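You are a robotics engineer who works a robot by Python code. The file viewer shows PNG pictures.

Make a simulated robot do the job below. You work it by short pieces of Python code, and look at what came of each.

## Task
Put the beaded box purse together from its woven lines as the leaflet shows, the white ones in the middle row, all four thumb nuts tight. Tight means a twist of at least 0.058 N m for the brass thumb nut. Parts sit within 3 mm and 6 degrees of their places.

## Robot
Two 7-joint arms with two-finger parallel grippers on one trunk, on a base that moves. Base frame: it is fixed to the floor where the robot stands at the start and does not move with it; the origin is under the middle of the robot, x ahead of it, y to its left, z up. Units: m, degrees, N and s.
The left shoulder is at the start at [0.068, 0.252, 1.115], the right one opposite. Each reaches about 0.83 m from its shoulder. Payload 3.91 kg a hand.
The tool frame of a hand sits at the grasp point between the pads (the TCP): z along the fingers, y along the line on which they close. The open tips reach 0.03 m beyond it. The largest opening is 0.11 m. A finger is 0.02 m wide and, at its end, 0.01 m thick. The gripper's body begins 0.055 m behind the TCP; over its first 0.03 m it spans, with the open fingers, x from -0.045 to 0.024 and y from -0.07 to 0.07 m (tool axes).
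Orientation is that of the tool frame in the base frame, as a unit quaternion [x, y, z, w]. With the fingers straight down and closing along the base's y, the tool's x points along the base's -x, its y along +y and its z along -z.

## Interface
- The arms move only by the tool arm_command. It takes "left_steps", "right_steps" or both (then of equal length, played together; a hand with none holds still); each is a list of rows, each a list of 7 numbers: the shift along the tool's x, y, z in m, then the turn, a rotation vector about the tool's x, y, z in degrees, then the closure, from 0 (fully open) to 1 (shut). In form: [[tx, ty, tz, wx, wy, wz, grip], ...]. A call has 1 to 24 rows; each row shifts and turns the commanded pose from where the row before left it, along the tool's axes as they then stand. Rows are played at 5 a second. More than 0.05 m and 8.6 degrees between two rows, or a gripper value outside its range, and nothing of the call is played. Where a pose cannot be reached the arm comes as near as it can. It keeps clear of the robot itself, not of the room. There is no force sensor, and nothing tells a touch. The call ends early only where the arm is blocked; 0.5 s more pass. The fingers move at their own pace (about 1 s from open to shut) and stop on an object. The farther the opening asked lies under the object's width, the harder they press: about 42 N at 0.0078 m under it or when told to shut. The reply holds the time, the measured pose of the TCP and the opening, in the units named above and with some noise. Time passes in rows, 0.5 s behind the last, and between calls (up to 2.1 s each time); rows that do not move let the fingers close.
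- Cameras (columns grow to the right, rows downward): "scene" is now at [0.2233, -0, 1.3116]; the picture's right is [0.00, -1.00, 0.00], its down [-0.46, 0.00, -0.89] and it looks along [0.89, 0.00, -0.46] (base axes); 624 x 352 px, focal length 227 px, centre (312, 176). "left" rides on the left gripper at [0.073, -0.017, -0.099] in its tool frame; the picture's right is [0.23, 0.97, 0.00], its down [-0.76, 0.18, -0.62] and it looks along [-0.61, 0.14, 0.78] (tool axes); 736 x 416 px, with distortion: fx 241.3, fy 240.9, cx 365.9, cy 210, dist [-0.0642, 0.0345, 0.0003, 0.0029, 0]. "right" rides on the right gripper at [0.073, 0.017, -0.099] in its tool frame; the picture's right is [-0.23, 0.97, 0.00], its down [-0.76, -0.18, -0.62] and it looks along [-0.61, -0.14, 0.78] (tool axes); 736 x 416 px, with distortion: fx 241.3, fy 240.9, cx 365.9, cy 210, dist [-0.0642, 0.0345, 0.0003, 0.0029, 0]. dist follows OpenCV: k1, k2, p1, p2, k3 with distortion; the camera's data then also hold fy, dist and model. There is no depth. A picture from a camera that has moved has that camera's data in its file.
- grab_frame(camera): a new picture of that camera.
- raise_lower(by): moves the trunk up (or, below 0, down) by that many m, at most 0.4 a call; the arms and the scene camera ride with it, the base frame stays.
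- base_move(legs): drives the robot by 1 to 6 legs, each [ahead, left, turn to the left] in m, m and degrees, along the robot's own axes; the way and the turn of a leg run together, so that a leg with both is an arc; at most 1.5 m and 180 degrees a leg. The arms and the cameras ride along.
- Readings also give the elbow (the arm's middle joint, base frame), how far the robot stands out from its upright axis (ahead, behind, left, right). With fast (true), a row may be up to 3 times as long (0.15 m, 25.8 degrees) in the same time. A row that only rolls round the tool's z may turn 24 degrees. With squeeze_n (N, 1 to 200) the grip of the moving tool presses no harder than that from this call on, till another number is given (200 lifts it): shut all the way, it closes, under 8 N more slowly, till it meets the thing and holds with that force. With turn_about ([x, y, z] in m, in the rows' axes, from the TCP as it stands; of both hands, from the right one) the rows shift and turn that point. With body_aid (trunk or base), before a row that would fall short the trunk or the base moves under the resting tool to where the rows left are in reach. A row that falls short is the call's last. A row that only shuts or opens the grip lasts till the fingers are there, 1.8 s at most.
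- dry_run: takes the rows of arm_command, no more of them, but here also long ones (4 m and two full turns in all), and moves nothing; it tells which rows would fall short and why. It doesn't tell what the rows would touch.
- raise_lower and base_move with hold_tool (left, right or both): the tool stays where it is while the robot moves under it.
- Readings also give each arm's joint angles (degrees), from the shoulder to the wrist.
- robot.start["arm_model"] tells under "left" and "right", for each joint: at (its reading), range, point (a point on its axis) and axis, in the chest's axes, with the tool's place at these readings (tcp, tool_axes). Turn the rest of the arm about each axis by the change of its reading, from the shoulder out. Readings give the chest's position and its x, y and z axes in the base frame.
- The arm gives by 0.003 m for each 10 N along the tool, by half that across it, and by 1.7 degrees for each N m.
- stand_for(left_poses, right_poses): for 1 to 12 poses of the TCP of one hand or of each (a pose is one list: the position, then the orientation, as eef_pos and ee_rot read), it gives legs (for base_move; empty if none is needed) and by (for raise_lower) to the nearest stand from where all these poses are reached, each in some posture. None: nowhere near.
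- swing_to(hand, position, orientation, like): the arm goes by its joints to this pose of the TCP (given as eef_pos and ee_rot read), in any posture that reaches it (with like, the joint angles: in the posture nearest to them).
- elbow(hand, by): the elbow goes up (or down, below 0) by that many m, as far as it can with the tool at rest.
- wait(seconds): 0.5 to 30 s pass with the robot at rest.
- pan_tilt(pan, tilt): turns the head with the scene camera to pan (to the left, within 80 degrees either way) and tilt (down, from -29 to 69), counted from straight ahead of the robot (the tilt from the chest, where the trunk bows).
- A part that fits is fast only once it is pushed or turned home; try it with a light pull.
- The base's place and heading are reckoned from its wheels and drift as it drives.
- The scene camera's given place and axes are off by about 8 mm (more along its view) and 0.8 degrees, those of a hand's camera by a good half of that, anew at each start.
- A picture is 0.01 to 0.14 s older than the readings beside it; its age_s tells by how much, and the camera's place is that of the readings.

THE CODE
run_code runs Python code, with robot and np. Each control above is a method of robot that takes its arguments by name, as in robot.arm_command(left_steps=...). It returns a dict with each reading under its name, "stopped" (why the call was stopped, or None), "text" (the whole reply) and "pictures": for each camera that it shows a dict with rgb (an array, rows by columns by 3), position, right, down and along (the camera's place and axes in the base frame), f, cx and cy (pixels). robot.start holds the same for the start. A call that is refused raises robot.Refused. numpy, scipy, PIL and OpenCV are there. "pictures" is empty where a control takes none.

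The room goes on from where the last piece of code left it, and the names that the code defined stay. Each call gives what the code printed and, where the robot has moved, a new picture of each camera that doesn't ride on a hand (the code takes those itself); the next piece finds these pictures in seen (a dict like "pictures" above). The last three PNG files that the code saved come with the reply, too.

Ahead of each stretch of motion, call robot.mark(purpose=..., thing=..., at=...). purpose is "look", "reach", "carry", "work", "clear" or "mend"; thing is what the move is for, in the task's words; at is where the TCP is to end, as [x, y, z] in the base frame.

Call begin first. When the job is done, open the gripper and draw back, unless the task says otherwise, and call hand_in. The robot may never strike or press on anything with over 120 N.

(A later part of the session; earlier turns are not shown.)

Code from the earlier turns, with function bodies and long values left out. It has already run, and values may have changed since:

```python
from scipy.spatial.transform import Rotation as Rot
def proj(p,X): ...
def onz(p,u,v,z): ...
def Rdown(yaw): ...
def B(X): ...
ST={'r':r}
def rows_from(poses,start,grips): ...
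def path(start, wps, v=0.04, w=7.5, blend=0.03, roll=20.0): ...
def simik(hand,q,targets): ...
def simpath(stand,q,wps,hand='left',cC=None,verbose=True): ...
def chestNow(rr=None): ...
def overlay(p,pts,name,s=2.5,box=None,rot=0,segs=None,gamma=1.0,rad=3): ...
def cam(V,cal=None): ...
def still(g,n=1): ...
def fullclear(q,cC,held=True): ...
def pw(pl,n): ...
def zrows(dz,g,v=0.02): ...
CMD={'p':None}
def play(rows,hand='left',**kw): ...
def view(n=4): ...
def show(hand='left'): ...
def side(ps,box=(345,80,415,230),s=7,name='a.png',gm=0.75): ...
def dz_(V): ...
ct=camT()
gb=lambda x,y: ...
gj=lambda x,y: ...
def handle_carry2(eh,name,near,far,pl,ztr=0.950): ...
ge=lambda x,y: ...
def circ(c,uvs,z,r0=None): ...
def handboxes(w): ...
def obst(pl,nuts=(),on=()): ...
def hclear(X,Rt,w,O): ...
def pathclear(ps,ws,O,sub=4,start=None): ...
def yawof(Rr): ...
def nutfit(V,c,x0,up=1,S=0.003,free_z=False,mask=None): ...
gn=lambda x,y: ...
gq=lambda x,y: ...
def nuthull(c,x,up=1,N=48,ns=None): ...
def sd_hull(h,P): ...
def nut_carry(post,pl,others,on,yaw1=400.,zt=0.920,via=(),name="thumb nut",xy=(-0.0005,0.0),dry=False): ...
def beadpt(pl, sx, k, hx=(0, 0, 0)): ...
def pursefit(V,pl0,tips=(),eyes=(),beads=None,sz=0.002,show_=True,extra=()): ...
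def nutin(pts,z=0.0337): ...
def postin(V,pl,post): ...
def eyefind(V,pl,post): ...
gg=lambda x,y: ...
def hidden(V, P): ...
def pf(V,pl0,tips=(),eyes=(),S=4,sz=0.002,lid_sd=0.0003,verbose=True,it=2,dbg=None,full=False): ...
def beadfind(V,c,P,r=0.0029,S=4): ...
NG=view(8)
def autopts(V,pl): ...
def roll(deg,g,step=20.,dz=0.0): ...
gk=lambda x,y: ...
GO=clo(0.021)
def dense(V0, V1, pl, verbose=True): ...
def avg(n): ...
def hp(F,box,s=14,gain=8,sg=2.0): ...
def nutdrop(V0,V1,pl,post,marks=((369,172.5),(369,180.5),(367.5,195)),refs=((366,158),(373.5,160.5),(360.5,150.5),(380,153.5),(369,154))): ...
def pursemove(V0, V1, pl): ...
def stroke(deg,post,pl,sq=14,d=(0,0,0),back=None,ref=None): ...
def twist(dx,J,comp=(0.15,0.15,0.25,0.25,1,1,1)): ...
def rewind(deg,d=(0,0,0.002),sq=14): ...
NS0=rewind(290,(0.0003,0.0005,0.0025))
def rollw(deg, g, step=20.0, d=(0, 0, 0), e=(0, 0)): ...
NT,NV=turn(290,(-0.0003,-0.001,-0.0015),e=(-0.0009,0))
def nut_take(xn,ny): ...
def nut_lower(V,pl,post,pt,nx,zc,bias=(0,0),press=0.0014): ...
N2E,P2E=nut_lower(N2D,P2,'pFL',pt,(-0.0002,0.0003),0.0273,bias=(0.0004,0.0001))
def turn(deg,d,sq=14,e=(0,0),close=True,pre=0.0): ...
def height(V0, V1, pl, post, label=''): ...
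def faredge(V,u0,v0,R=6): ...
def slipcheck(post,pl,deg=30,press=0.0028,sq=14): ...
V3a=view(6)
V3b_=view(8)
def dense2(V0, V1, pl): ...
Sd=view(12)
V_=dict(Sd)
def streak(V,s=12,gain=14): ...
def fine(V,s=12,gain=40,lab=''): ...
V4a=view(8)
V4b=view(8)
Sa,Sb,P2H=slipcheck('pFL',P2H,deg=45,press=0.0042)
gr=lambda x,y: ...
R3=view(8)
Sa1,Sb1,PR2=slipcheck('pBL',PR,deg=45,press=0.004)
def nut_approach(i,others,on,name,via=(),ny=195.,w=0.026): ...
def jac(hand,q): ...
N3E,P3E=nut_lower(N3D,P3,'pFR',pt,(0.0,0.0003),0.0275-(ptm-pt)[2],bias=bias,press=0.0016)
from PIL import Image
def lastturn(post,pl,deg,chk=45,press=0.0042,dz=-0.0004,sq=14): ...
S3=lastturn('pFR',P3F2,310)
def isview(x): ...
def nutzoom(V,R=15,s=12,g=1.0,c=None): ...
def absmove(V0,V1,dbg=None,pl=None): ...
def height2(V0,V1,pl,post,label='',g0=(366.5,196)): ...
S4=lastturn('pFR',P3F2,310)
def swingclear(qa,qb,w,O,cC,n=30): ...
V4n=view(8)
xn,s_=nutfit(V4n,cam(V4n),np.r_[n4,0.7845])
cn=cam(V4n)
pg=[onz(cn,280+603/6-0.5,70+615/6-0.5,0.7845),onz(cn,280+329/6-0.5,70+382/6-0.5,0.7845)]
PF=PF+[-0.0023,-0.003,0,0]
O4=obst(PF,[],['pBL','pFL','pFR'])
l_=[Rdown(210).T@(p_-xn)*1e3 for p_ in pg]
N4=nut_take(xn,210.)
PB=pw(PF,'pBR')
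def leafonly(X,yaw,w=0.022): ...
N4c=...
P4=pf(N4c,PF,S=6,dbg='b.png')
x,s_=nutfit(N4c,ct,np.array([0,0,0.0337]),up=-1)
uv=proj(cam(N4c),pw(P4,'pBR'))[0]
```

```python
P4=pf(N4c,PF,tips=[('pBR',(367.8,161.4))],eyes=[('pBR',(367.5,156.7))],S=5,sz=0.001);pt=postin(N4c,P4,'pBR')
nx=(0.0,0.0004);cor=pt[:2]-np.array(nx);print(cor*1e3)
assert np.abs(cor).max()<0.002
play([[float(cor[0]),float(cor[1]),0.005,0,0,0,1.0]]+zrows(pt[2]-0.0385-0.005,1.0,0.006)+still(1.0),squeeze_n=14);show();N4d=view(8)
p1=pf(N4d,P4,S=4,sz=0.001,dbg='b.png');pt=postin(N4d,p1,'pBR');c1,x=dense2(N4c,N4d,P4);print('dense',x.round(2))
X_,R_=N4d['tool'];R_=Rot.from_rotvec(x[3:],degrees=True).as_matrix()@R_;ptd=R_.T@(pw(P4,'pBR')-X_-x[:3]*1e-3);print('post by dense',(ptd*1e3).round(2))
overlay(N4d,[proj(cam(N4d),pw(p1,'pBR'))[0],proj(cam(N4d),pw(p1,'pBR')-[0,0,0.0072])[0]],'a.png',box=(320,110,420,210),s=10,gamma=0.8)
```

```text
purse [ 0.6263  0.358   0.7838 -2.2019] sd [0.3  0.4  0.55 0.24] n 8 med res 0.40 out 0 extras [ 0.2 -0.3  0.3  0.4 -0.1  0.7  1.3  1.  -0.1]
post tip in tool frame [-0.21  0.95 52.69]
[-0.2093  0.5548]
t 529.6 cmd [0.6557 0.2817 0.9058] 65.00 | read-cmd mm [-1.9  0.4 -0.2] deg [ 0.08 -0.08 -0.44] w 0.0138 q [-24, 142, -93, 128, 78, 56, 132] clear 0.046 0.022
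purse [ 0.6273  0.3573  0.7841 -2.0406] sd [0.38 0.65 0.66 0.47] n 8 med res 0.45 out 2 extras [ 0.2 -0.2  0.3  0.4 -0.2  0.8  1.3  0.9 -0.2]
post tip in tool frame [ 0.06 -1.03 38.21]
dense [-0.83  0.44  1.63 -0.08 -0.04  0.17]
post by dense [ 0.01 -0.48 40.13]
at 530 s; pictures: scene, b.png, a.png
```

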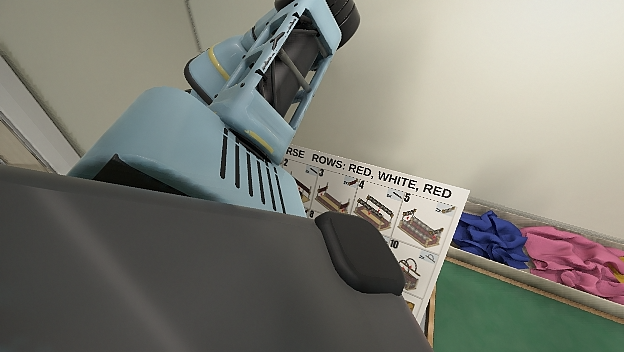

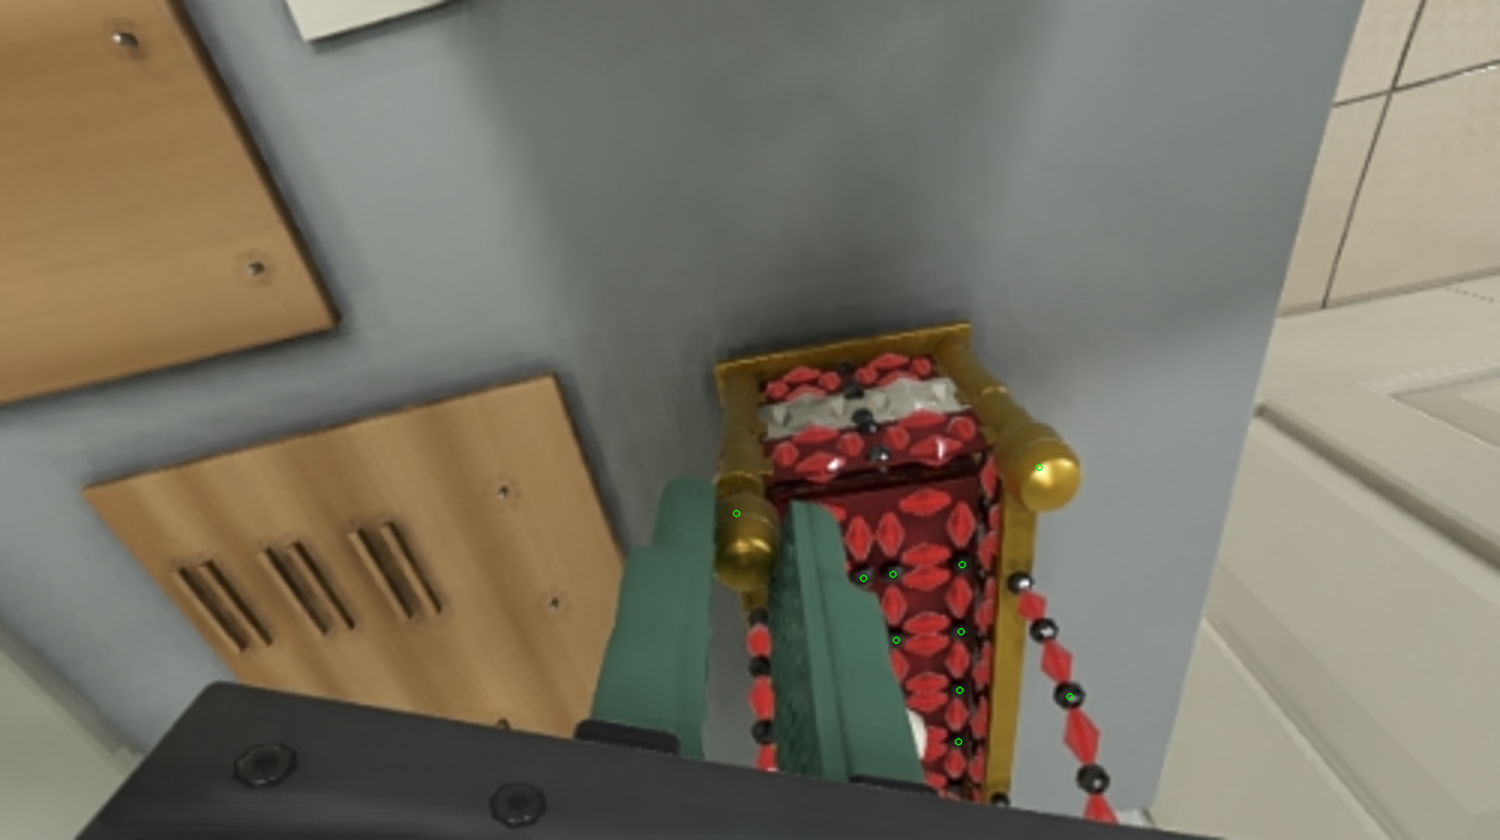

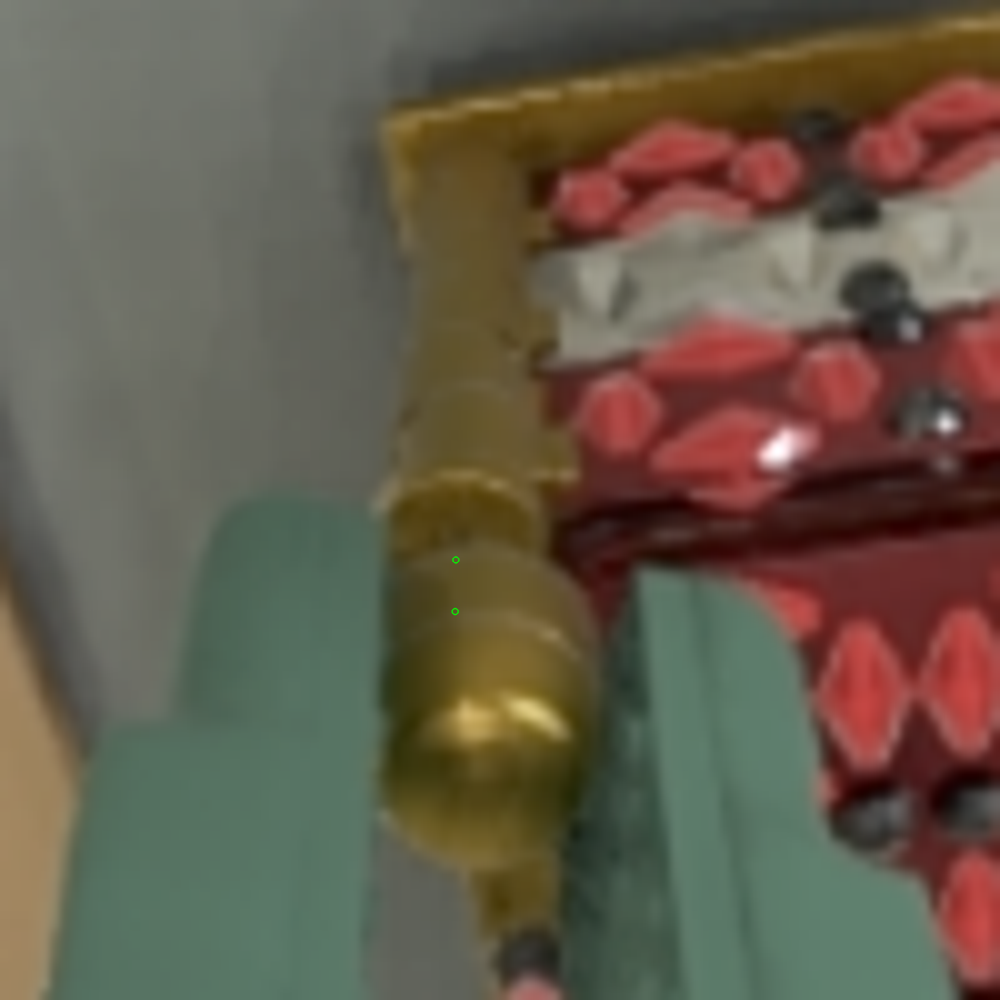

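```python
play([[0,-0.0009,0.0015,0,0,0,1.0]]+zrows(0.0119,1.0,0.0028)+still(1.0),squeeze_n=14);show();N4e=view(10)
p2=pf(N4e,p1,S=4,sz=0.002);postin(N4e,p2,'pBR');c1,x=dense2(N4c,N4e,P4);print('dense',x.round(2))
X_,R_=N4e['tool'];R_=Rot.from_rotvec(x[3:],degrees=True).as_matrix()@R_;ptd=R_.T@(pw(P4,'pBR')-X_-x[:3]*1e-3);print('post by dense',(ptd*1e3).round(2))
print('edge',np.round(faredge(N4e,367,196),2))
side([N4d,N4e,N3E,N2E],box=(340,140,400,210),s=7,name='a.png',gm=0.7)
```

```text
t 531.5 cmd [0.6565 0.2813 0.8924] 65.00 | read-cmd mm [-0.9  1.7  2.6] deg [ 0.24 -0.08 -0.3 ] w 0.0137 q [-24, 141, -90, 128, 80, 54, 132] clear 0.036 0.015
purse [ 0.627   0.3559  0.7842 -1.6314] sd [0.47 0.98 0.99 0.55] n 5 med res 1.01 out 0 extras [ 0.2 -0.2  0.3  0.4 -0.2  0.9  1.3  0.9 -0.2]
post tip in tool frame [ 0.99 -0.83 24.67]
dense [-0.74  0.61  2.2   0.3  -0.25 -0.22]
post by dense [ 0.42  0.42 27.3 ]
edge [365.71 195.52]
at 532 s; pictures: scene, a.png
```

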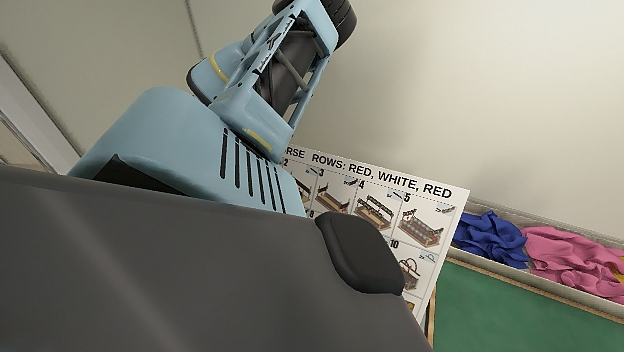

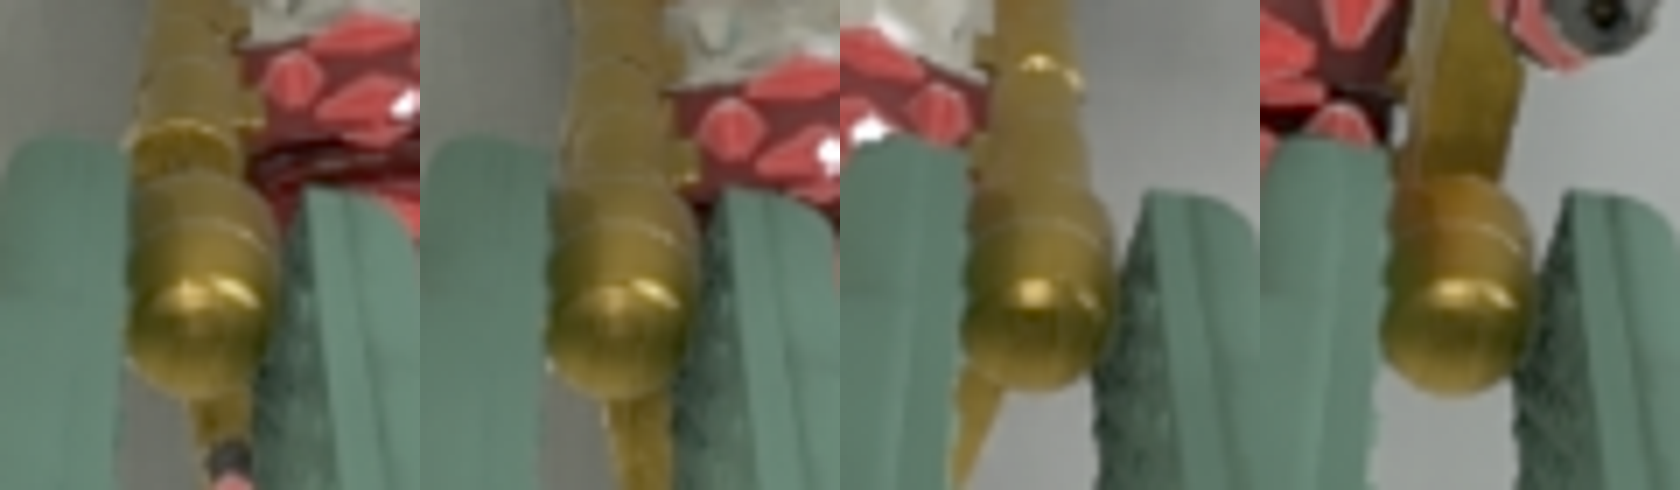

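```python
robot.mark(purpose="work",thing="fourth thumb nut",at=list(B(CMD['p'][0])))
D1=turn(305,(-0.0003,0.0006,0.0004),close=False)
P4F=pf(D1[2],PF,S=6,dbg='b.png');pt=postin(D1[2],P4F,'pBR')
print('edges',[np.round(faredge(v,367,197),2) for v in D1])
side(D1,box=(335,145,405,215),s=7,name='a.png',gm=0.7)
```

```text
t 535.1 cmd [0.6562 0.2819 0.8928] 120.00 | read-cmd mm [-0.5  0.3  0.6] deg [ 0.36  0.01 -0.41] w 0.0137 q [30, 145, -99, 128, 13, 17, -119] clear 0.065 0.022
t 535.7 cmd [0.6562 0.2819 0.8928] 120.00 | read-cmd mm [ 0.3 -0.2 -0. ] deg [-0.17 -0.19 -0.25] w 0.0205 q [30, 144, -99, 128, 13, 17, -119] clear 0.065 0.023
numpy/_core/fromnumeric.py:3860: RuntimeWarning: Mean of empty slice.
  return _methods._mean(a, axis=axis, dtype=dtype,
numpy/_core/_methods.py:144: RuntimeWarning: invalid value encountered in scalar divide
  ret = ret.dtype.type(ret / rcount)
purse [ 0.627   0.3577  0.7828 -2.45  ] sd [10. 10.  2.  3.] n 0 med res nan out 0 extras [ 0.2 -0.2  0.3  0.2  0.   0.3  1.4  0.7  0. ]
post tip in tool frame [ 0.18  0.64 26.51]
edges [array([365.84, 195.59]), array([377.62, 201.02]), array([376.56, 202.75])]
at 536 s; pictures: scene, b.png, a.png
```

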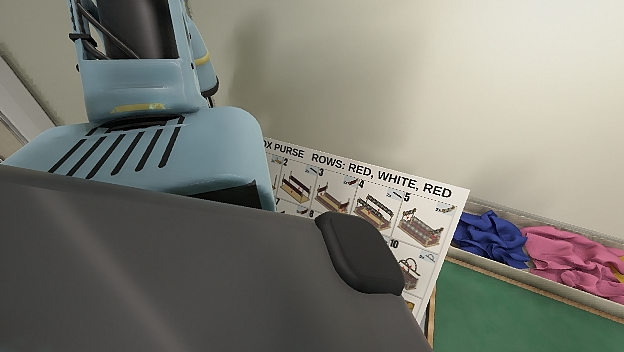

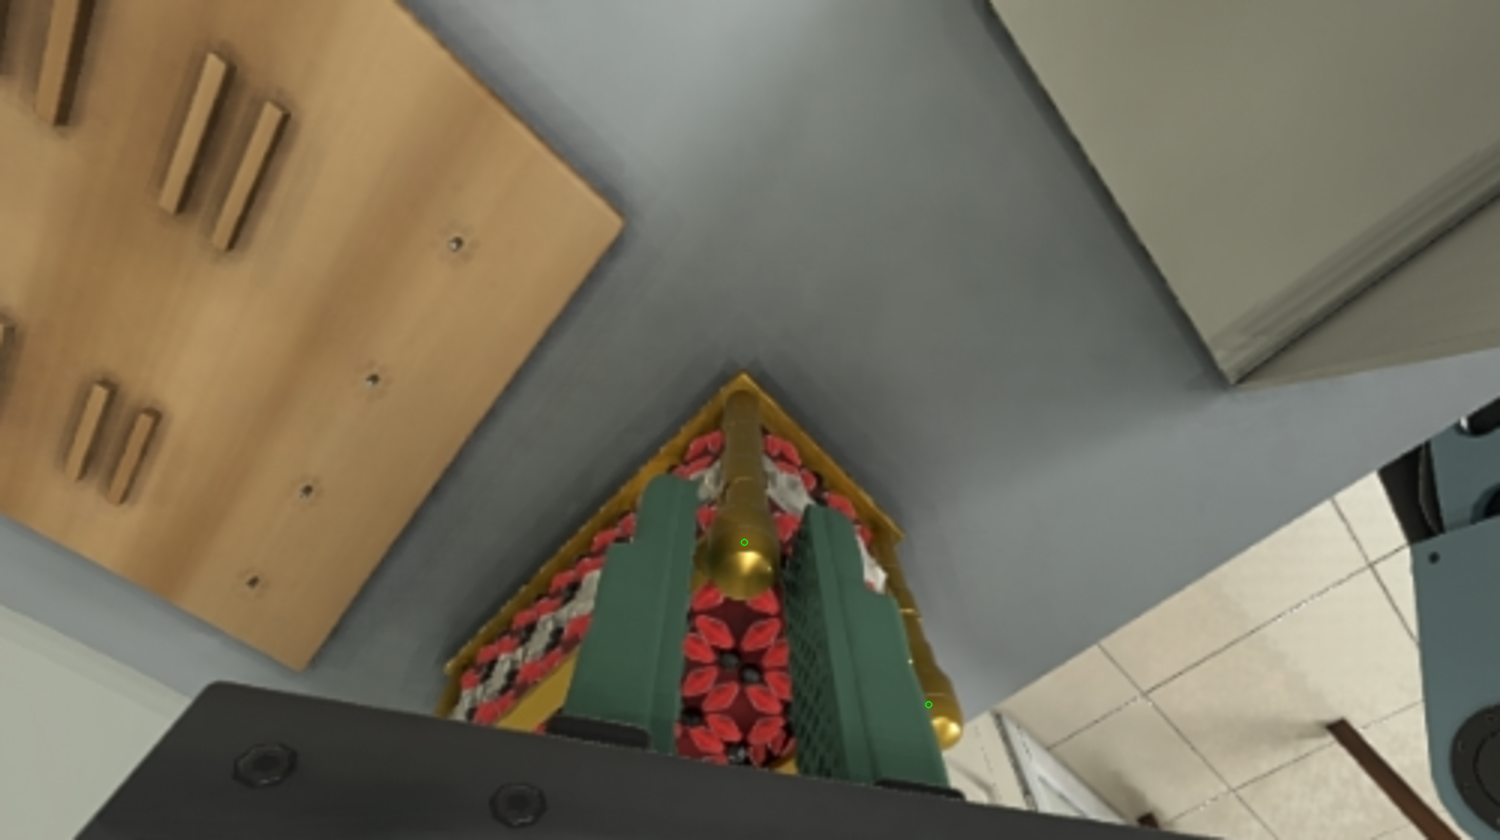

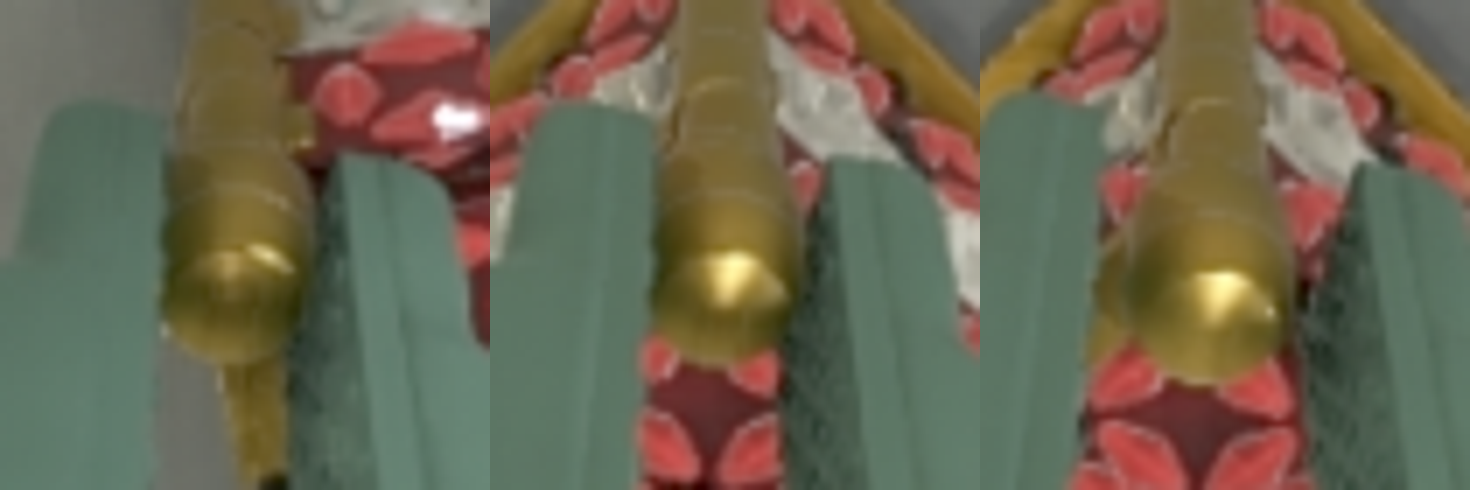

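```python
def armcheck(rows):
    X,Rt=CMD['p'];ps=[]
    for w in rows: X=X+Rt@np.array(w[:3]);Rt=Rt@Rot.from_rotvec(w[3:6],degrees=True).as_matrix();ps.append((X,Rt))
    cC=chestNow();c_,C_=cC;ps2=path(CMD['p'],ps,v=0.02,w=8,blend=0.0) if False else ps
    qs=simik('left',np.array(ST['r']['left_joint angles']),[(C_.T@(x-c_),C_.T@r_) for x,r_ in ps2]);return min(fullclear(x,cC,False)[0] for x in qs),np.round(qs[-1]).tolist()
a_=armcheck(rollw(-305,GO,8));print(a_);assert a_[0]>0.02
E1=rewind(305,(0,0,0.0018));show();E1['F']=np.mean([robot.grab_frame(camera='left')['pictures']['left']['rgb'].astype(np.float32) for _ in range(20)],0)
def postdense(V,V0=None,pl=None,post='pBR'):
    V0=V0 or N4c;pl=P4 if pl is None else pl
    c1,x=dense2(V0,V,pl);X_,R_=V['tool'];R_=Rot.from_rotvec(x[3:],degrees=True).as_matrix()@R_;p_=R_.T@(pw(pl,post)-X_-x[:3]*1e-3);print('post by dense',(p_*1e3).round(2),'hand',x.round(2));return p_
postdense(E1);postdense(N4e)
side([N4e,E1],box=(335,145,405,215),s=9,name='a.png',gm=0.7)
```

```text
(np.float64(0.03543501855268169), [-24.0, 141.0, -90.0, 128.0, 80.0, 54.0, 132.0])
t 538.9 cmd [0.6562 0.2819 0.8946] 65.00 | read-cmd mm [ 0.5 -0.9 -0.8] deg [-0.    0.16 -0.19] w 0.0205 q [-24, 141, -91, 128, 80, 54, 133] clear 0.036 0.014
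post by dense [-0.52  0.35 27.88] hand [-0.79 -0.62  0.58 -0.11 -0.01 -0.23]
post by dense [ 0.42  0.42 27.3 ] hand [-0.74  0.61  2.2   0.3  -0.25 -0.22]
at 539 s; pictures: scene, a.png
```

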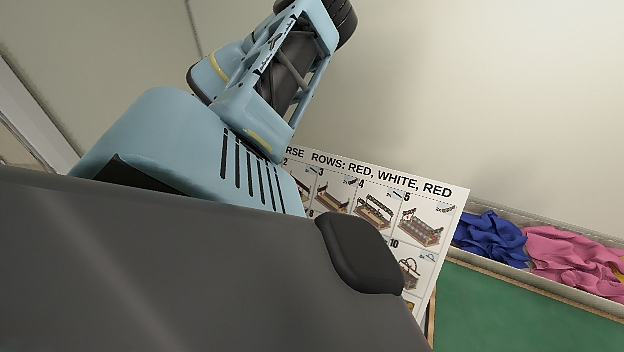

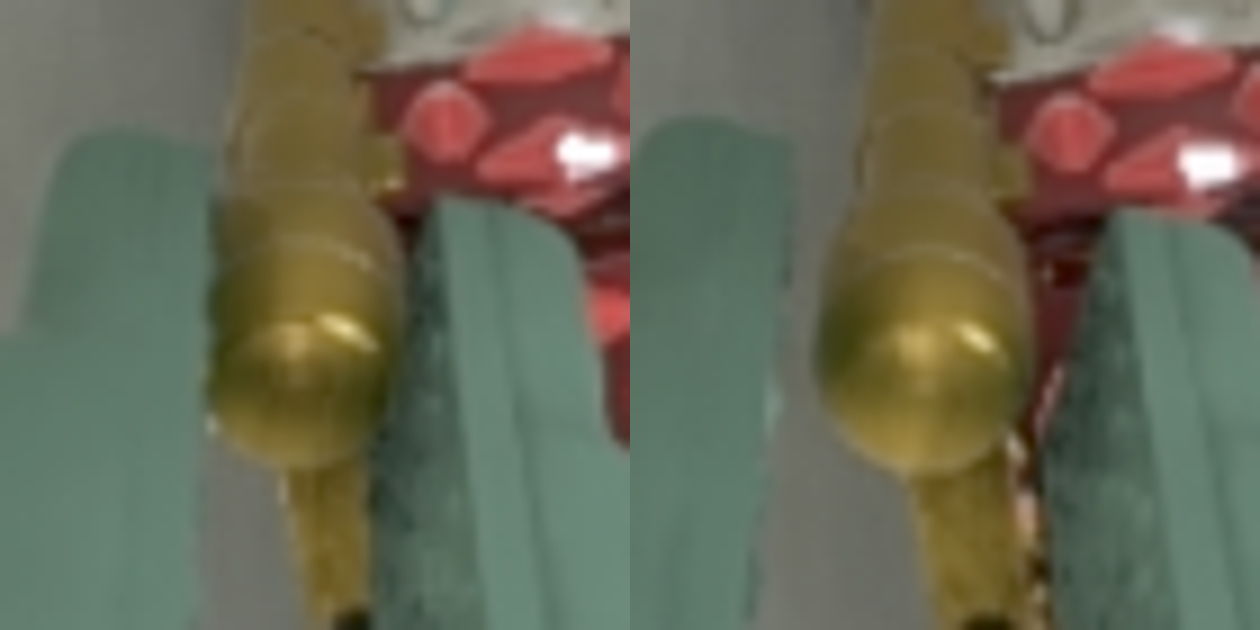

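```python
def avgF(n=20): return np.mean([robot.grab_frame(camera='left')['pictures']['left']['rgb'].astype(np.float32) for _ in range(n)],0)
D2=turn(305,(0,0.0002,-0.0005))
c1,x=dense2(D1[2],D2[2],PF);print('hand against stroke 1',(D2[2]['tool'][0]*1e3+x[:3]-D1[2]['tool'][0]*1e3).round(2),x[3:].round(2))
a_=armcheck(rollw(-305,GO,8));print(a_);assert a_[0]>0.02
E2=rewind(305,(0,-0.0002,0.0003));show();E2['F']=avgF();postdense(E2)
side(list(D2)+[E2],box=(335,145,405,215),s=6,name='a.png',gm=0.7)
```

```text
t 543.4 cmd [0.6562 0.2821 0.8941] 120.00 | read-cmd mm [-1.1  0.7  0.3] deg [ 0.14  0.08 -0.41] w 0.0142 q [29, 145, -99, 128, 17, 18, -122] clear 0.065 0.022
t 544.0 cmd [0.6562 0.2821 0.8941] 120.00 | read-cmd mm [-1.1  0.8  0.3] deg [ 0.    0.   -0.08] w 0.021 q [29, 145, -99, 128, 17, 18, -122] clear 0.065 0.023
hand against stroke 1 [-0.6   0.07  2.57] [ 0.03 -0.09  0.28]
(np.float64(0.034697166624471545), [-25.0, 141.0, -90.0, 128.0, 80.0, 55.0, 132.0])
t 547.2 cmd [0.6562 0.2819 0.8944] 65.00 | read-cmd mm [-1.3  0.3  0.1] deg [ 0.08  0.24 -0.08] w 0.021 q [-25, 141, -90, 128, 80, 55, 132] clear 0.035 0.015
post by dense [-0.64  0.11 26.92] hand [-1.02 -0.64 -0.18 -0.07  0.06  0.41]
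at 547 s; pictures: scene, a.png
```

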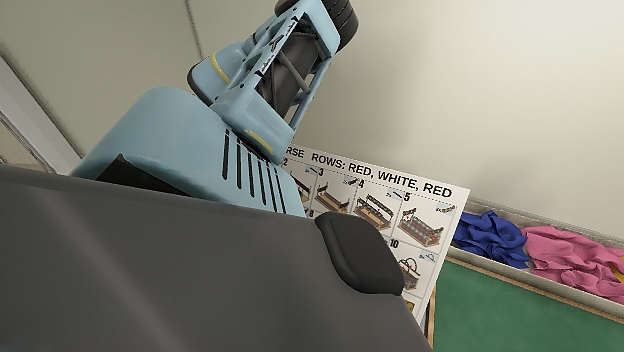

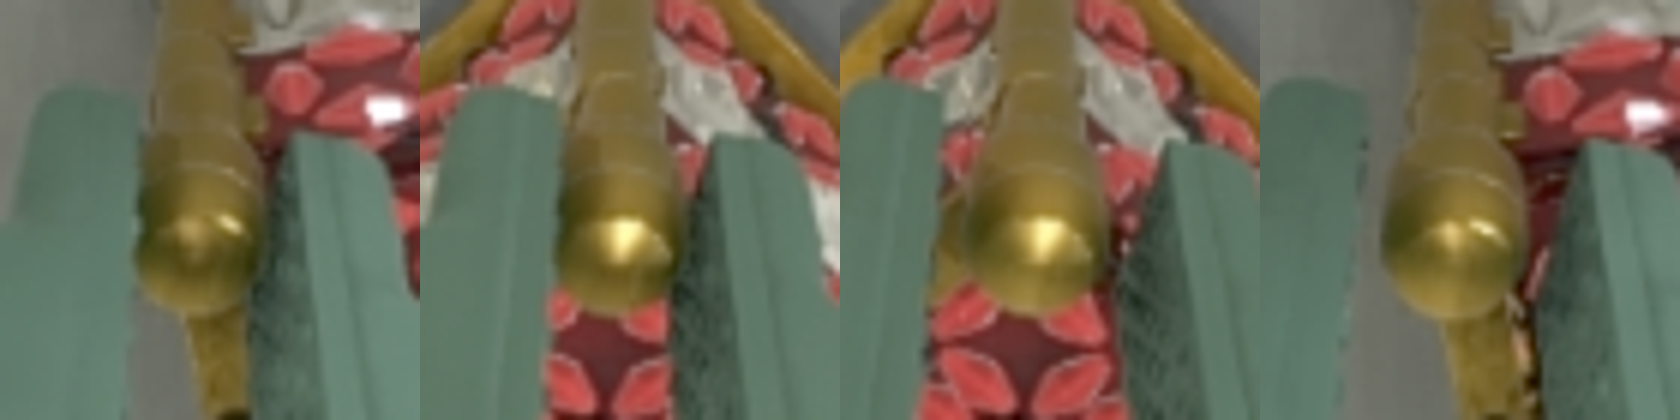

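```python
D3=turn(305,(0,0.0002,-0.0004))
c1,x=dense2(D2[2],D3[2],PF);print('hand against stroke 2',(D3[2]['tool'][0]*1e3+x[:3]-D2[2]['tool'][0]*1e3).round(2),x[3:].round(2))
a_=armcheck(rollw(-305,GO,8));print(a_);assert a_[0]>0.02
E3=rewind(305,(0,-0.0002,0.0006));show();E3['F']=avgF();postdense(E3)
side(list(D3)+[E3],box=(335,145,405,215),s=6,name='a.png',gm=0.7)
```

```text
t 551.8 cmd [0.6562 0.2821 0.894 ] 120.00 | read-cmd mm [-0.5 -0.7 -0.3] deg [ 0.17  0.19 -0.41] w 0.0146 q [28, 145, -98, 128, 17, 18, -122] clear 0.064 0.021
t 552.5 cmd [0.6562 0.2821 0.894 ] 120.00 | read-cmd mm [-0.8  0.6  0.1] deg [-0.04  0.25 -0.25] w 0.0213 q [29, 145, -99, 128, 17, 18, -122] clear 0.066 0.023
hand against stroke 2 [0.48 0.91 1.67] [-0.43  0.14 -0.05]
(np.float64(0.0345735507682403), [-25.0, 141.0, -90.0, 128.0, 80.0, 55.0, 132.0])
t 555.7 cmd [0.6562 0.2819 0.8946] 65.00 | read-cmd mm [-0.8  0.2 -1. ] deg [ 0.08 -0.08 -0.08] w 0.0213 q [-24, 141, -90, 128, 80, 54, 132] clear 0.036 0.015
post by dense [-0.4   0.15 27.06] hand [-0.96 -0.5  -0.24  0.05 -0.11 -0.02]
at 556 s; pictures: scene, a.png
```

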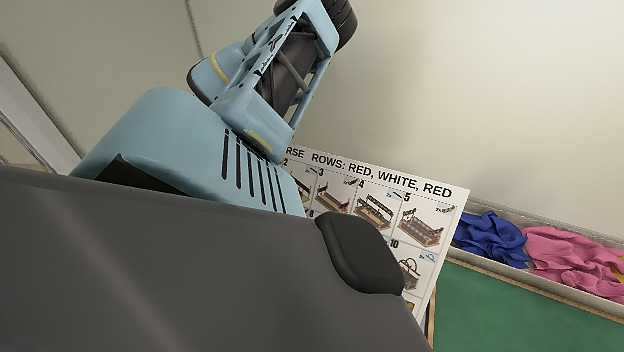

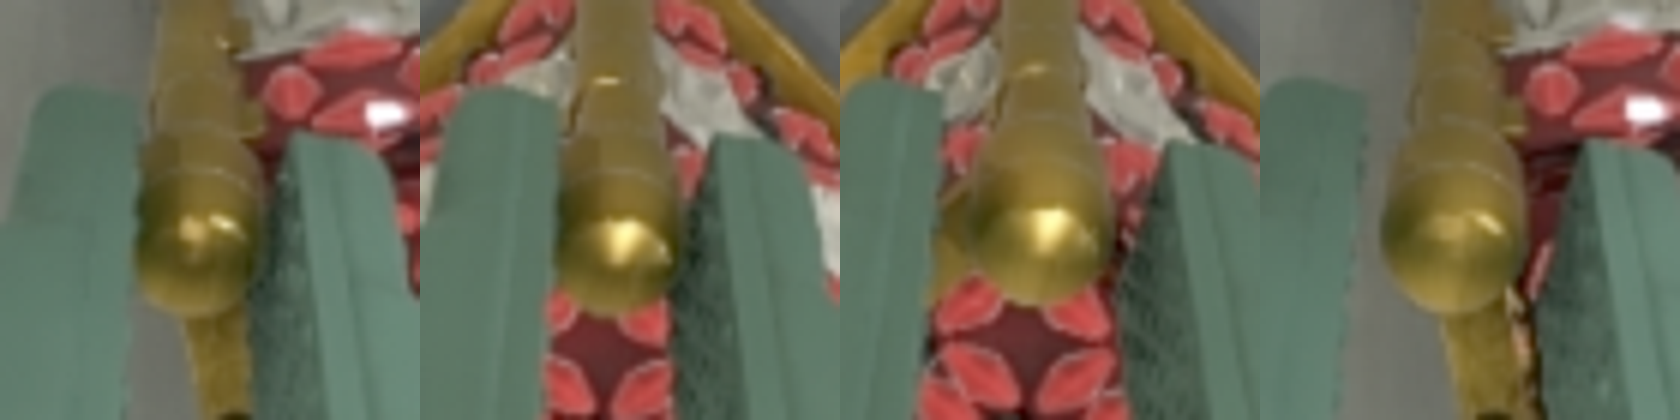

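```python
def driftrows(deg,s,n=4,g=1.0,start=None):
    X0,R0=start or CMD['p'];ps=[]
    for i in range(1,n+1):
        R_=R0@Rot.from_rotvec([0,0,deg*i/n],degrees=True).as_matrix();ps.append((X0+s*i/n*R_[:,0],R_))
    return rows_from(ps,(X0,R0),[g]*n)
dr=robot.dry_run(left_steps=rollw(305,1.0,21,(0,0.0002,-0.0003)));assert 'every row is in reach' in dr['text']
play([[0,0,0,0,0,0,1.0]],squeeze_n=14);G0=view(8)
play(rollw(260,1.0,21,(0,0.0002,-0.0003)),squeeze_n=14);show();G1=view(10)
rows=driftrows(45,0.003);print(np.round(rows,4))
play(rows+still(1.0),squeeze_n=14);show();G2=view(10)
c1,x=dense2(D3[1],G2,PF);d_=G2['tool'][0]*1e3+x[:3]-D3[1]['tool'][0]*1e3;print('hand against the purse, stroke 4 less stroke 3, tool axes',(G2['tool'][1].T@d_).round(2),x[3:].round(2))
x,sd,n,r_=absmove(D3[1],G2);d_=G2['tool'][0]*1e3+x[:3]-D3[1]['tool'][0]*1e3;print('hand against the room',(G2['tool'][1].T@d_).round(2),x[3:].round(2),n)
side([G0,G1,G2,D3[1]],box=(335,145,405,215),s=6,name='a.png',gm=0.7)
```

```text
t 560.3 cmd [0.6562 0.2821 0.8943] 165.00 | read-cmd mm [-0.1 -1.4 -0.3] deg [ 0.35 -0.08 -0.2 ] w 0.0137 q [19, 144, -97, 128, 42, 21, -100] clear 0.065 0.044
[[ 0.0007  0.0001  0.      0.      0.     11.25    1.    ]
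 [ 0.0007  0.0003  0.      0.      0.     11.25    1.    ]
 [ 0.0007  0.0004  0.      0.      0.     11.25    1.    ]
 [ 0.0007  0.0006  0.      0.      0.     11.25    1.    ]]
t 561.5 cmd [0.6577 0.2795 0.8943] 120.00 | read-cmd mm [-1.4  0.2 -1.2] deg [ 0.    0.   -0.32] w 0.0138 q [27, 145, -98, 128, 20, 18, -125] clear 0.063 0.022
hand against the purse, stroke 4 less stroke 3, tool axes [1.69 0.42 0.86] [-0.25 -0.55  0.21]
hand against the room [2.72 0.46 0.48] [-0.11 -0.21  0.07] 220
at 562 s; pictures: scene, a.png
```

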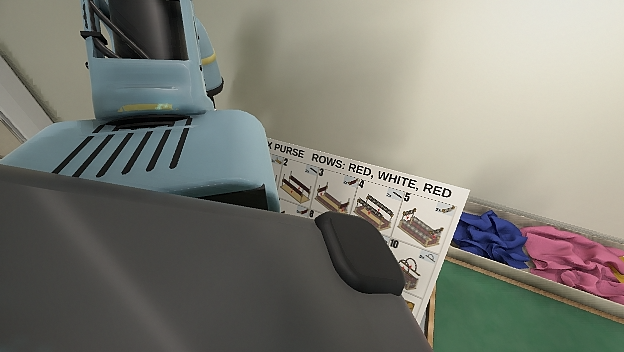

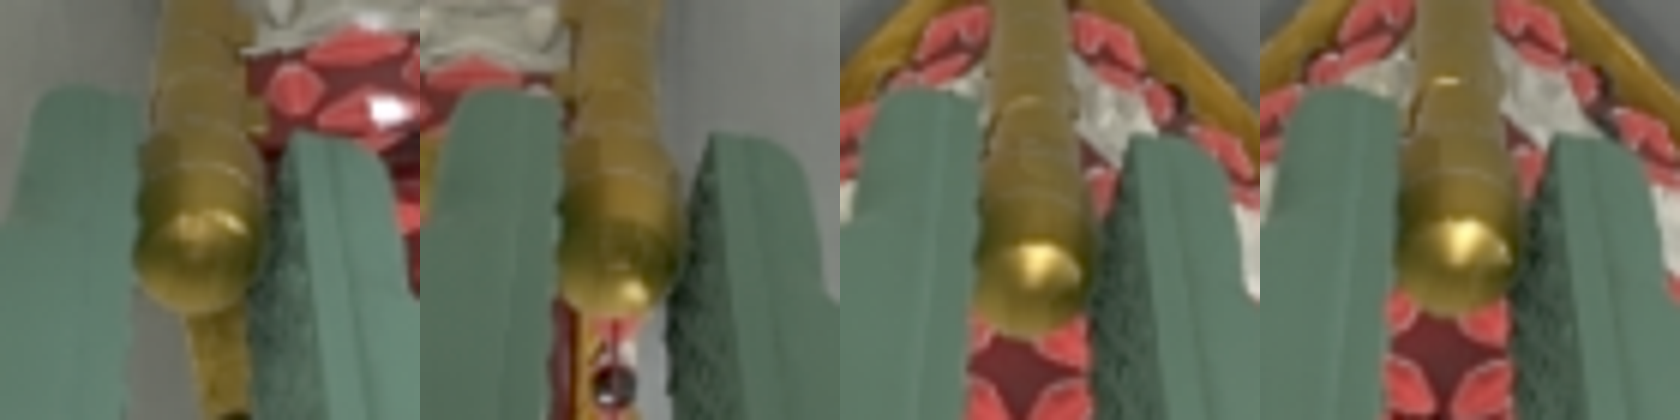

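```python
PFo=PF+[0.0023,0.003,0,0]
def rel(Va_,Vb_,pl,l):
    c1,x=dense2(Va_,Vb_,pl);d_=Vb_['tool'][0]*1e3+x[:3]-Va_['tool'][0]*1e3;dc=(Vb_['tool'][0]-Va_['tool'][0])*1e3
    print(l,'hand against purse (tool axes)',(Vb_['tool'][1].T@d_).round(2),'commanded',(Vb_['tool'][1].T@dc).round(2),'rot',x[3:].round(2),'edge',np.round(faredge(Va_,367,197),1),np.round(faredge(Vb_,367,197),1))
rel(V3a,V4a,PFo,'n2 start s3->s4');rel(V3b_,V4b,PFo,'n2 mid s3->s4');rel(V_,Sb,PFo,'n2 end s3->s4');rel(Sd,Sb,PFo,'n2 end(Sd) s3->s4')
rel(V3b_,V_,PFo,'n2 control');rel(V4b,Sa,PFo,'n2 press');rel(Sa,Sb,PFo,'n2 check')
rel(S3[1],S3[2],PFo,'n3 control press');rel(S3[2],S3[3],PFo,'n3 control');rel(S4[1],S4[2],PFo,'n3 press');rel(S4[2],S4[3],PFo,'n3 check')
rel(R3,Sa1,PFo,'n1 press');rel(Sa1,Sb1,PFo,'n1 check')
side([V3a,V3b_,V_,V4a,V4b,Sa,Sb],box=(345,155,390,210),s=5,name='a.png',gm=0.7)
side([NS0,NT,R3,Sa1,Sb1],box=(345,155,390,210),s=6,name='b.png',gm=0.7)
```

```text
n2 start s3->s4 hand against purse (tool axes) [ 1.13  0.32 -0.24] commanded [-0.   0.  -0.2] rot [-0.08 -0.36  0.47] edge [367.5 195.5] [367.1 196. ]
n2 mid s3->s4 hand against purse (tool axes) [ 0.76 -0.35  0.01] commanded [ 0.34 -0.29 -0.2 ] rot [-0.98  0.5   0.4 ] edge [367.5 195.8] [368.  196.4]
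n2 end s3->s4 hand against purse (tool axes) [ 0.83 -0.05  0.91] commanded [ 0.04 -0.44  1.2 ] rot [0.14 0.22 0.21] edge [367.4 196.1] [367.1 197.7]
n2 end(Sd) s3->s4 hand against purse (tool axes) [ 0.84 -0.06  0.93] commanded [ 0.04 -0.44  3.  ] rot [0.14 0.22 0.21] edge [367.4 196.1] [367.1 197.7]
n2 control hand against purse (tool axes) [ 0.89 -0.19 -0.33] commanded [-0.  -0.   2.8] rot [-0.09  0.35  0.1 ] edge [367.5 195.8] [367.4 196.1]
n2 press hand against purse (tool axes) [-0.03  0.04 -0.01] commanded [-0.  -0.   4.2] rot [ 0.1  -0.06  0.02] edge [368.  196.4] [368.  196.5]
n2 check hand against purse (tool axes) [ 0.35 -0.52  0.6 ] commanded [0. 0. 0.] rot [1.38 0.31 0.14] edge [368.  196.5] [367.1 197.7]
n3 control press hand against purse (tool axes) [0.1  0.07 0.66] commanded [ 0.  -0.   4.2] rot [0.14 0.05 0.14] edge [367.5 195.7] [367.5 196.4]
n3 control hand against purse (tool axes) [ 0.25 -1.12  0.36] commanded [0. 0. 0.] rot [0.09 0.71 0.28] edge [367.5 196.4] [367.1 196.7]
n3 press hand against purse (tool axes) [-0.09  0.01  0.91] commanded [ 0.  -0.   4.2] rot [ 0.04 -0.02 -0.04] edge [367.  197.7] [367.  198.5]
n3 check hand against purse (tool axes) [-0.43 -0.23  1.58] commanded [0. 0. 0.] rot [0.16 1.02 0.55] edge [367.  198.5] [366.9 198.2]
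n1 press hand against purse (tool axes) [-0.03  0.03  0.37] commanded [-0. -0.  4.] rot [ 0.16 -0.06 -0.31] edge [367.1 196.3] [367.2 196.6]
n1 check hand against purse (tool axes) [-1.06  0.56  3.62] commanded [0. 0. 0.] rot [-1.35  0.8   2.4 ] edge [367.2 196.6] [366.9 199.1]
at 562 s; pictures: a.png, b.png
```

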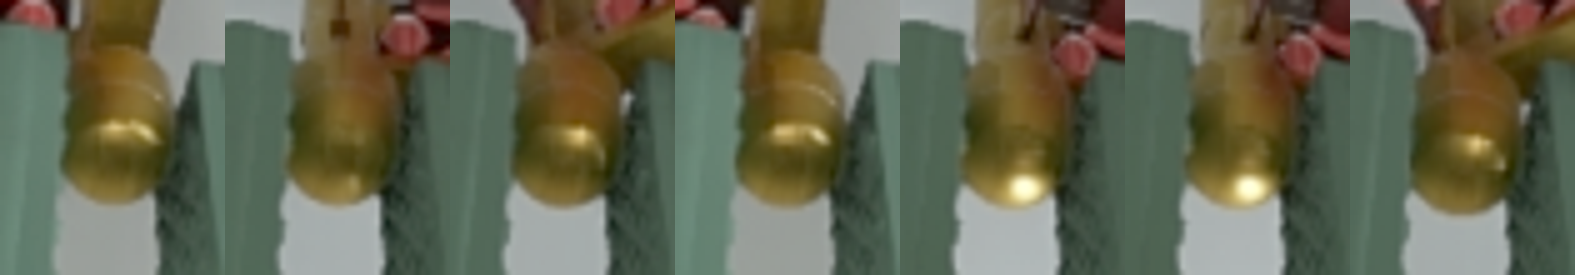

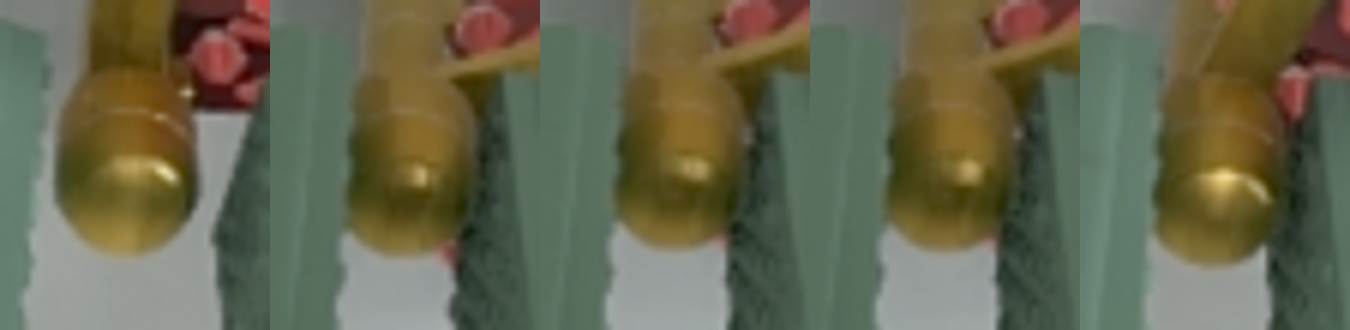

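```python
PFL=pw(PF,'pFL');print(PFL)
c=CMD['p'][0].copy();ALL=['pBL','pFL','pFR','pBR'];Oa=obst(PF,[],ALL)
def topath(yend):
    key=np.array([c+[0,0,0.026],[0.652,0.288,0.955],[0.640,0.320,0.978],[0.627,0.358,0.982],[0.612,0.400,0.976],[0.601,0.428,0.952],[PFL[0],PFL[1],0.922]])
    s=np.r_[0,np.cumsum(np.linalg.norm(np.diff(key,axis=0),axis=1))]
    wps=[(key[0],Rdown(121))]+[(np.array([np.interp(t*s[-1],s,key[:,i]) for i in range(3)]),Rdown(121+(yend-121)*t)) for t in np.linspace(0,1,19)[1:]]
    return path(CMD['p'],wps,v=0.026,w=8.5,blend=0.006)
for ye in (360,400):
    ps=topath(ye);print(len(ps),pathclear(ps,[0.021]*len(ps),Oa))
    cC=chestNow();c_,C_=cC;qs=simik('left',np.array(ST['r']['left_joint angles']),[(C_.T@(x-c_),C_.T@r_) for x,r_ in ps]);print([round(fullclear(x,cC,False)[0]*1e3) for x in qs]);print(np.round(qs[::4]).astype(int),np.round(qs[-1]),'err',max(np.linalg.norm(fullclear(x,cC,False)[2]-p_[0]) for x,p_ in zip(qs,ps)))
    rows=rows_from(ps,CMD['p'],[GO]*len(ps));print(robot.dry_run(left_steps=rows[:24])['text'][:600])
    simpath(None,qs[-1],[('down',np.r_[PFL[:2],0.8935],ye),('t',np.r_[PFL[:2],0.8935],270),('t',np.r_[PFL[:2],0.8935],135),('up',np.r_[PFL[:2],0.93],135)],cC=cC)
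```

```text
[0.5982 0.434  0.8663]
31 [(1, 'o3'), (7, 'o3'), (16, 'o0'), (15, 'o0'), (15, 'o0'), (17, 'o0'), (19, 'o0'), (17, 'o0'), (16, 'o0'), (16, 'o0'), (19, 'o0'), (24, 'o0'), (25, 'o3'), (23, 'o3'), (21, 'o3'), (20, 'o3'), (19, 'o0'), (18, 'o0'), (18, 'o0'), (18, 'o0'), (18, 'o0'), (18, 'o0'), (17, 'o0'), (16, 'o0'), (16, 'o0'), (16, 'o0'), (16, 'o0'), (15, 'o0'), (14, 'o0'), (13, 'o0'), (13, 'o0')]
[69, 78, 84, 90, 97, 104, 111, 119, 127, 134, 139, 143, 145, 145, 146, 147, 147, 147, 146, 138, 131, 124, 118, 112, 106, 101, 97, 95, 93, 92, 91]
[[  26  147  -98  129   20   20 -124]
 [  18  152 -100  128   32   30 -106]
 [  10  152 -106  126   42   40  -85]
 [   4  147 -111  122   50   48  -62]
 [  -1  140 -116  118   56   56  -37]
 [  -4  133 -120  113   61   62  -10]
 [  -7  126 -121  110   67   66   19]
 [ -10  120 -119  108   72   67   50]] [ -11.  119. -117.  107.   73.   66.   61.] err 8.539966666042034e-05
every row is in reach
   down cl 0.091 lim 29 sw 149 [-10, 117, -114, 107, 75, 62, 60] [0.71 0.18 1.22]
   t cl 0.091 lim 28 sw 143 [-1, 119, -118, 107, 71, 57, -28] [0.7  0.19 1.24]
   t cl 0.091 lim 21 sw 125 [21, 126, -125, 107, 55, 44, -154] [0.65 0.21 1.29]
   up cl 0.091 lim 17 sw 126 [18, 130, -126, 107, 52, 49, -152] [0.65 0.2  1.31]
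35 [(1, 'o3'), (7, 'o3'), (16, 'o0'), (15, 'o0'), (15, 'o0'), (16, 'o0'), (18, 'o0'), (18, 'o0'), (16, 'o0'), (16, 'o0'), (18, 'o0'), (21, 'o0'), (25, 'o0'), (24, 'o3'), (22, 'o3'), (20, 'o3'), (19, 'o3'), (20, 'o3'), (20, 'o0'), (19, 'o0'), (18, 'o0'), (18, 'o0'), (17, 'o0'), (18, 'o0'), (18, 'o0'), (17, 'o0'), (17, 'o0'), (17, 'o0'), (17, 'o0'), (17, 'o0'), (16, 'o0'), (14, 'o0'), (13, 'o0'), (13, 'o0'), (14, 'o0')]
[69, 78, 83, 88, 94, 100, 106, 113, 120, 127, 131, 135, 139, 140, 139, 139, 140, 140, 140, 140, 141, 142, 135, 129, 123, 118, 113, 108, 103, 99, 96, 94, 93, 92, 91]
[[  26  147  -98  129   20   20 -124]
 [  18  152 -100  128   32   30 -105]
 [  10  152 -105  126   43   39  -84]
 [   2  148 -110  123   51   48  -59]
 [  -3  142 -114  120   57   56  -33]
 [  -8  136 -117  116   62   63   -5]
 [ -11  129 -119  112   67   68   25]
 [ -14  123 -119  109   71   70   56]
 [ -16  119 -116  108   75   70   88]] [ -17.  118. -114.  107.   76.   69.  100.] err 8.53996666817906e-05
every row is in reach
   down cl 0.091 lim 30 sw 153 [-16, 116, -111, 107, 78, 65, 99] [0.72 0.18 1.21]
   t cl 0.091 lim 29 sw 146 [-5, 118, -116, 107, 73, 60, -29] [0.7  0.18 1.23]
   t cl 0.091 lim 24 sw 132 [13, 123, -123, 107, 62, 49, -159] [0.67 0.2  1.27]
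   up cl 0.091 lim 20 sw 134 [11, 127, -125, 107, 59, 53, -157] [0.67 0.19 1.29]
at 562 s; pictures: scene
```

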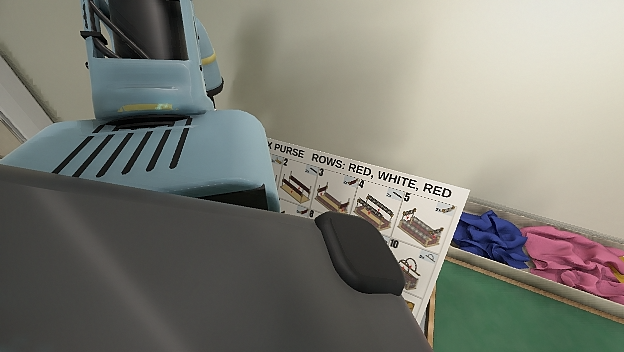

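```python
ps=topath(400);rows=rows_from(ps,CMD['p'],[GO]*len(ps))
robot.mark(purpose="clear",thing="fourth thumb nut",at=list(B(c+[0,0,0.026])))
play([[0,0,0,0,0,0,GO]],squeeze_n=14);G3=view(10);G3['F']=avgF()
assert ST['r']['left_width']>0.019
robot.mark(purpose="reach",thing="second thumb nut, to tighten it further",at=list(B([PFL[0],PFL[1],0.894])))
d=robot.dry_run(left_steps=rows[:19]);assert 'every row is in reach' in d['text'],d['text']
play(rows[:19]);show();T1=view(12)
Image.fromarray(T1['rgb']).resize((1472,832),Image.LANCZOS).save('a.png')
d=robot.dry_run(left_steps=rows[19:]);assert 'every row is in reach' in d['text'],d['text']
play(rows[19:]+still(GO));show();T2=view(12)
P2=pf(T2,PF,S=6,dbg='b.png');pt=postin(T2,P2,'pFL')
```

```text
t 566.7 cmd [0.6251 0.3633 0.9811] 269.51 | read-cmd mm [ 0.3 -1.1 -0.6] deg [ 0.    0.   -0.24] w 0.021 q [-27, 132, -112, 118, 72, 76, -27] clear 0.107 0.104
t 570.4 cmd [0.5982 0.434  0.922 ] 40.00 | read-cmd mm [-0.2 -0.7 -2.6] deg [-0.16  0.03 -0.14] w 0.021 q [-32, 115, -107, 107, 81, 77, 98] clear 0.071 0.073
purse [ 0.628   0.3591  0.7845 -3.0624] sd [0.34 0.22 0.21 0.16] n 25 med res 1.02 out 6 extras [ 0.   0.2  0.3  0.  -0.  -0.1  2.   0.3 -0.3]
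post tip in tool frame [-2.48  0.12 53.96]
at 570 s; pictures: scene, a.png, b.png
```

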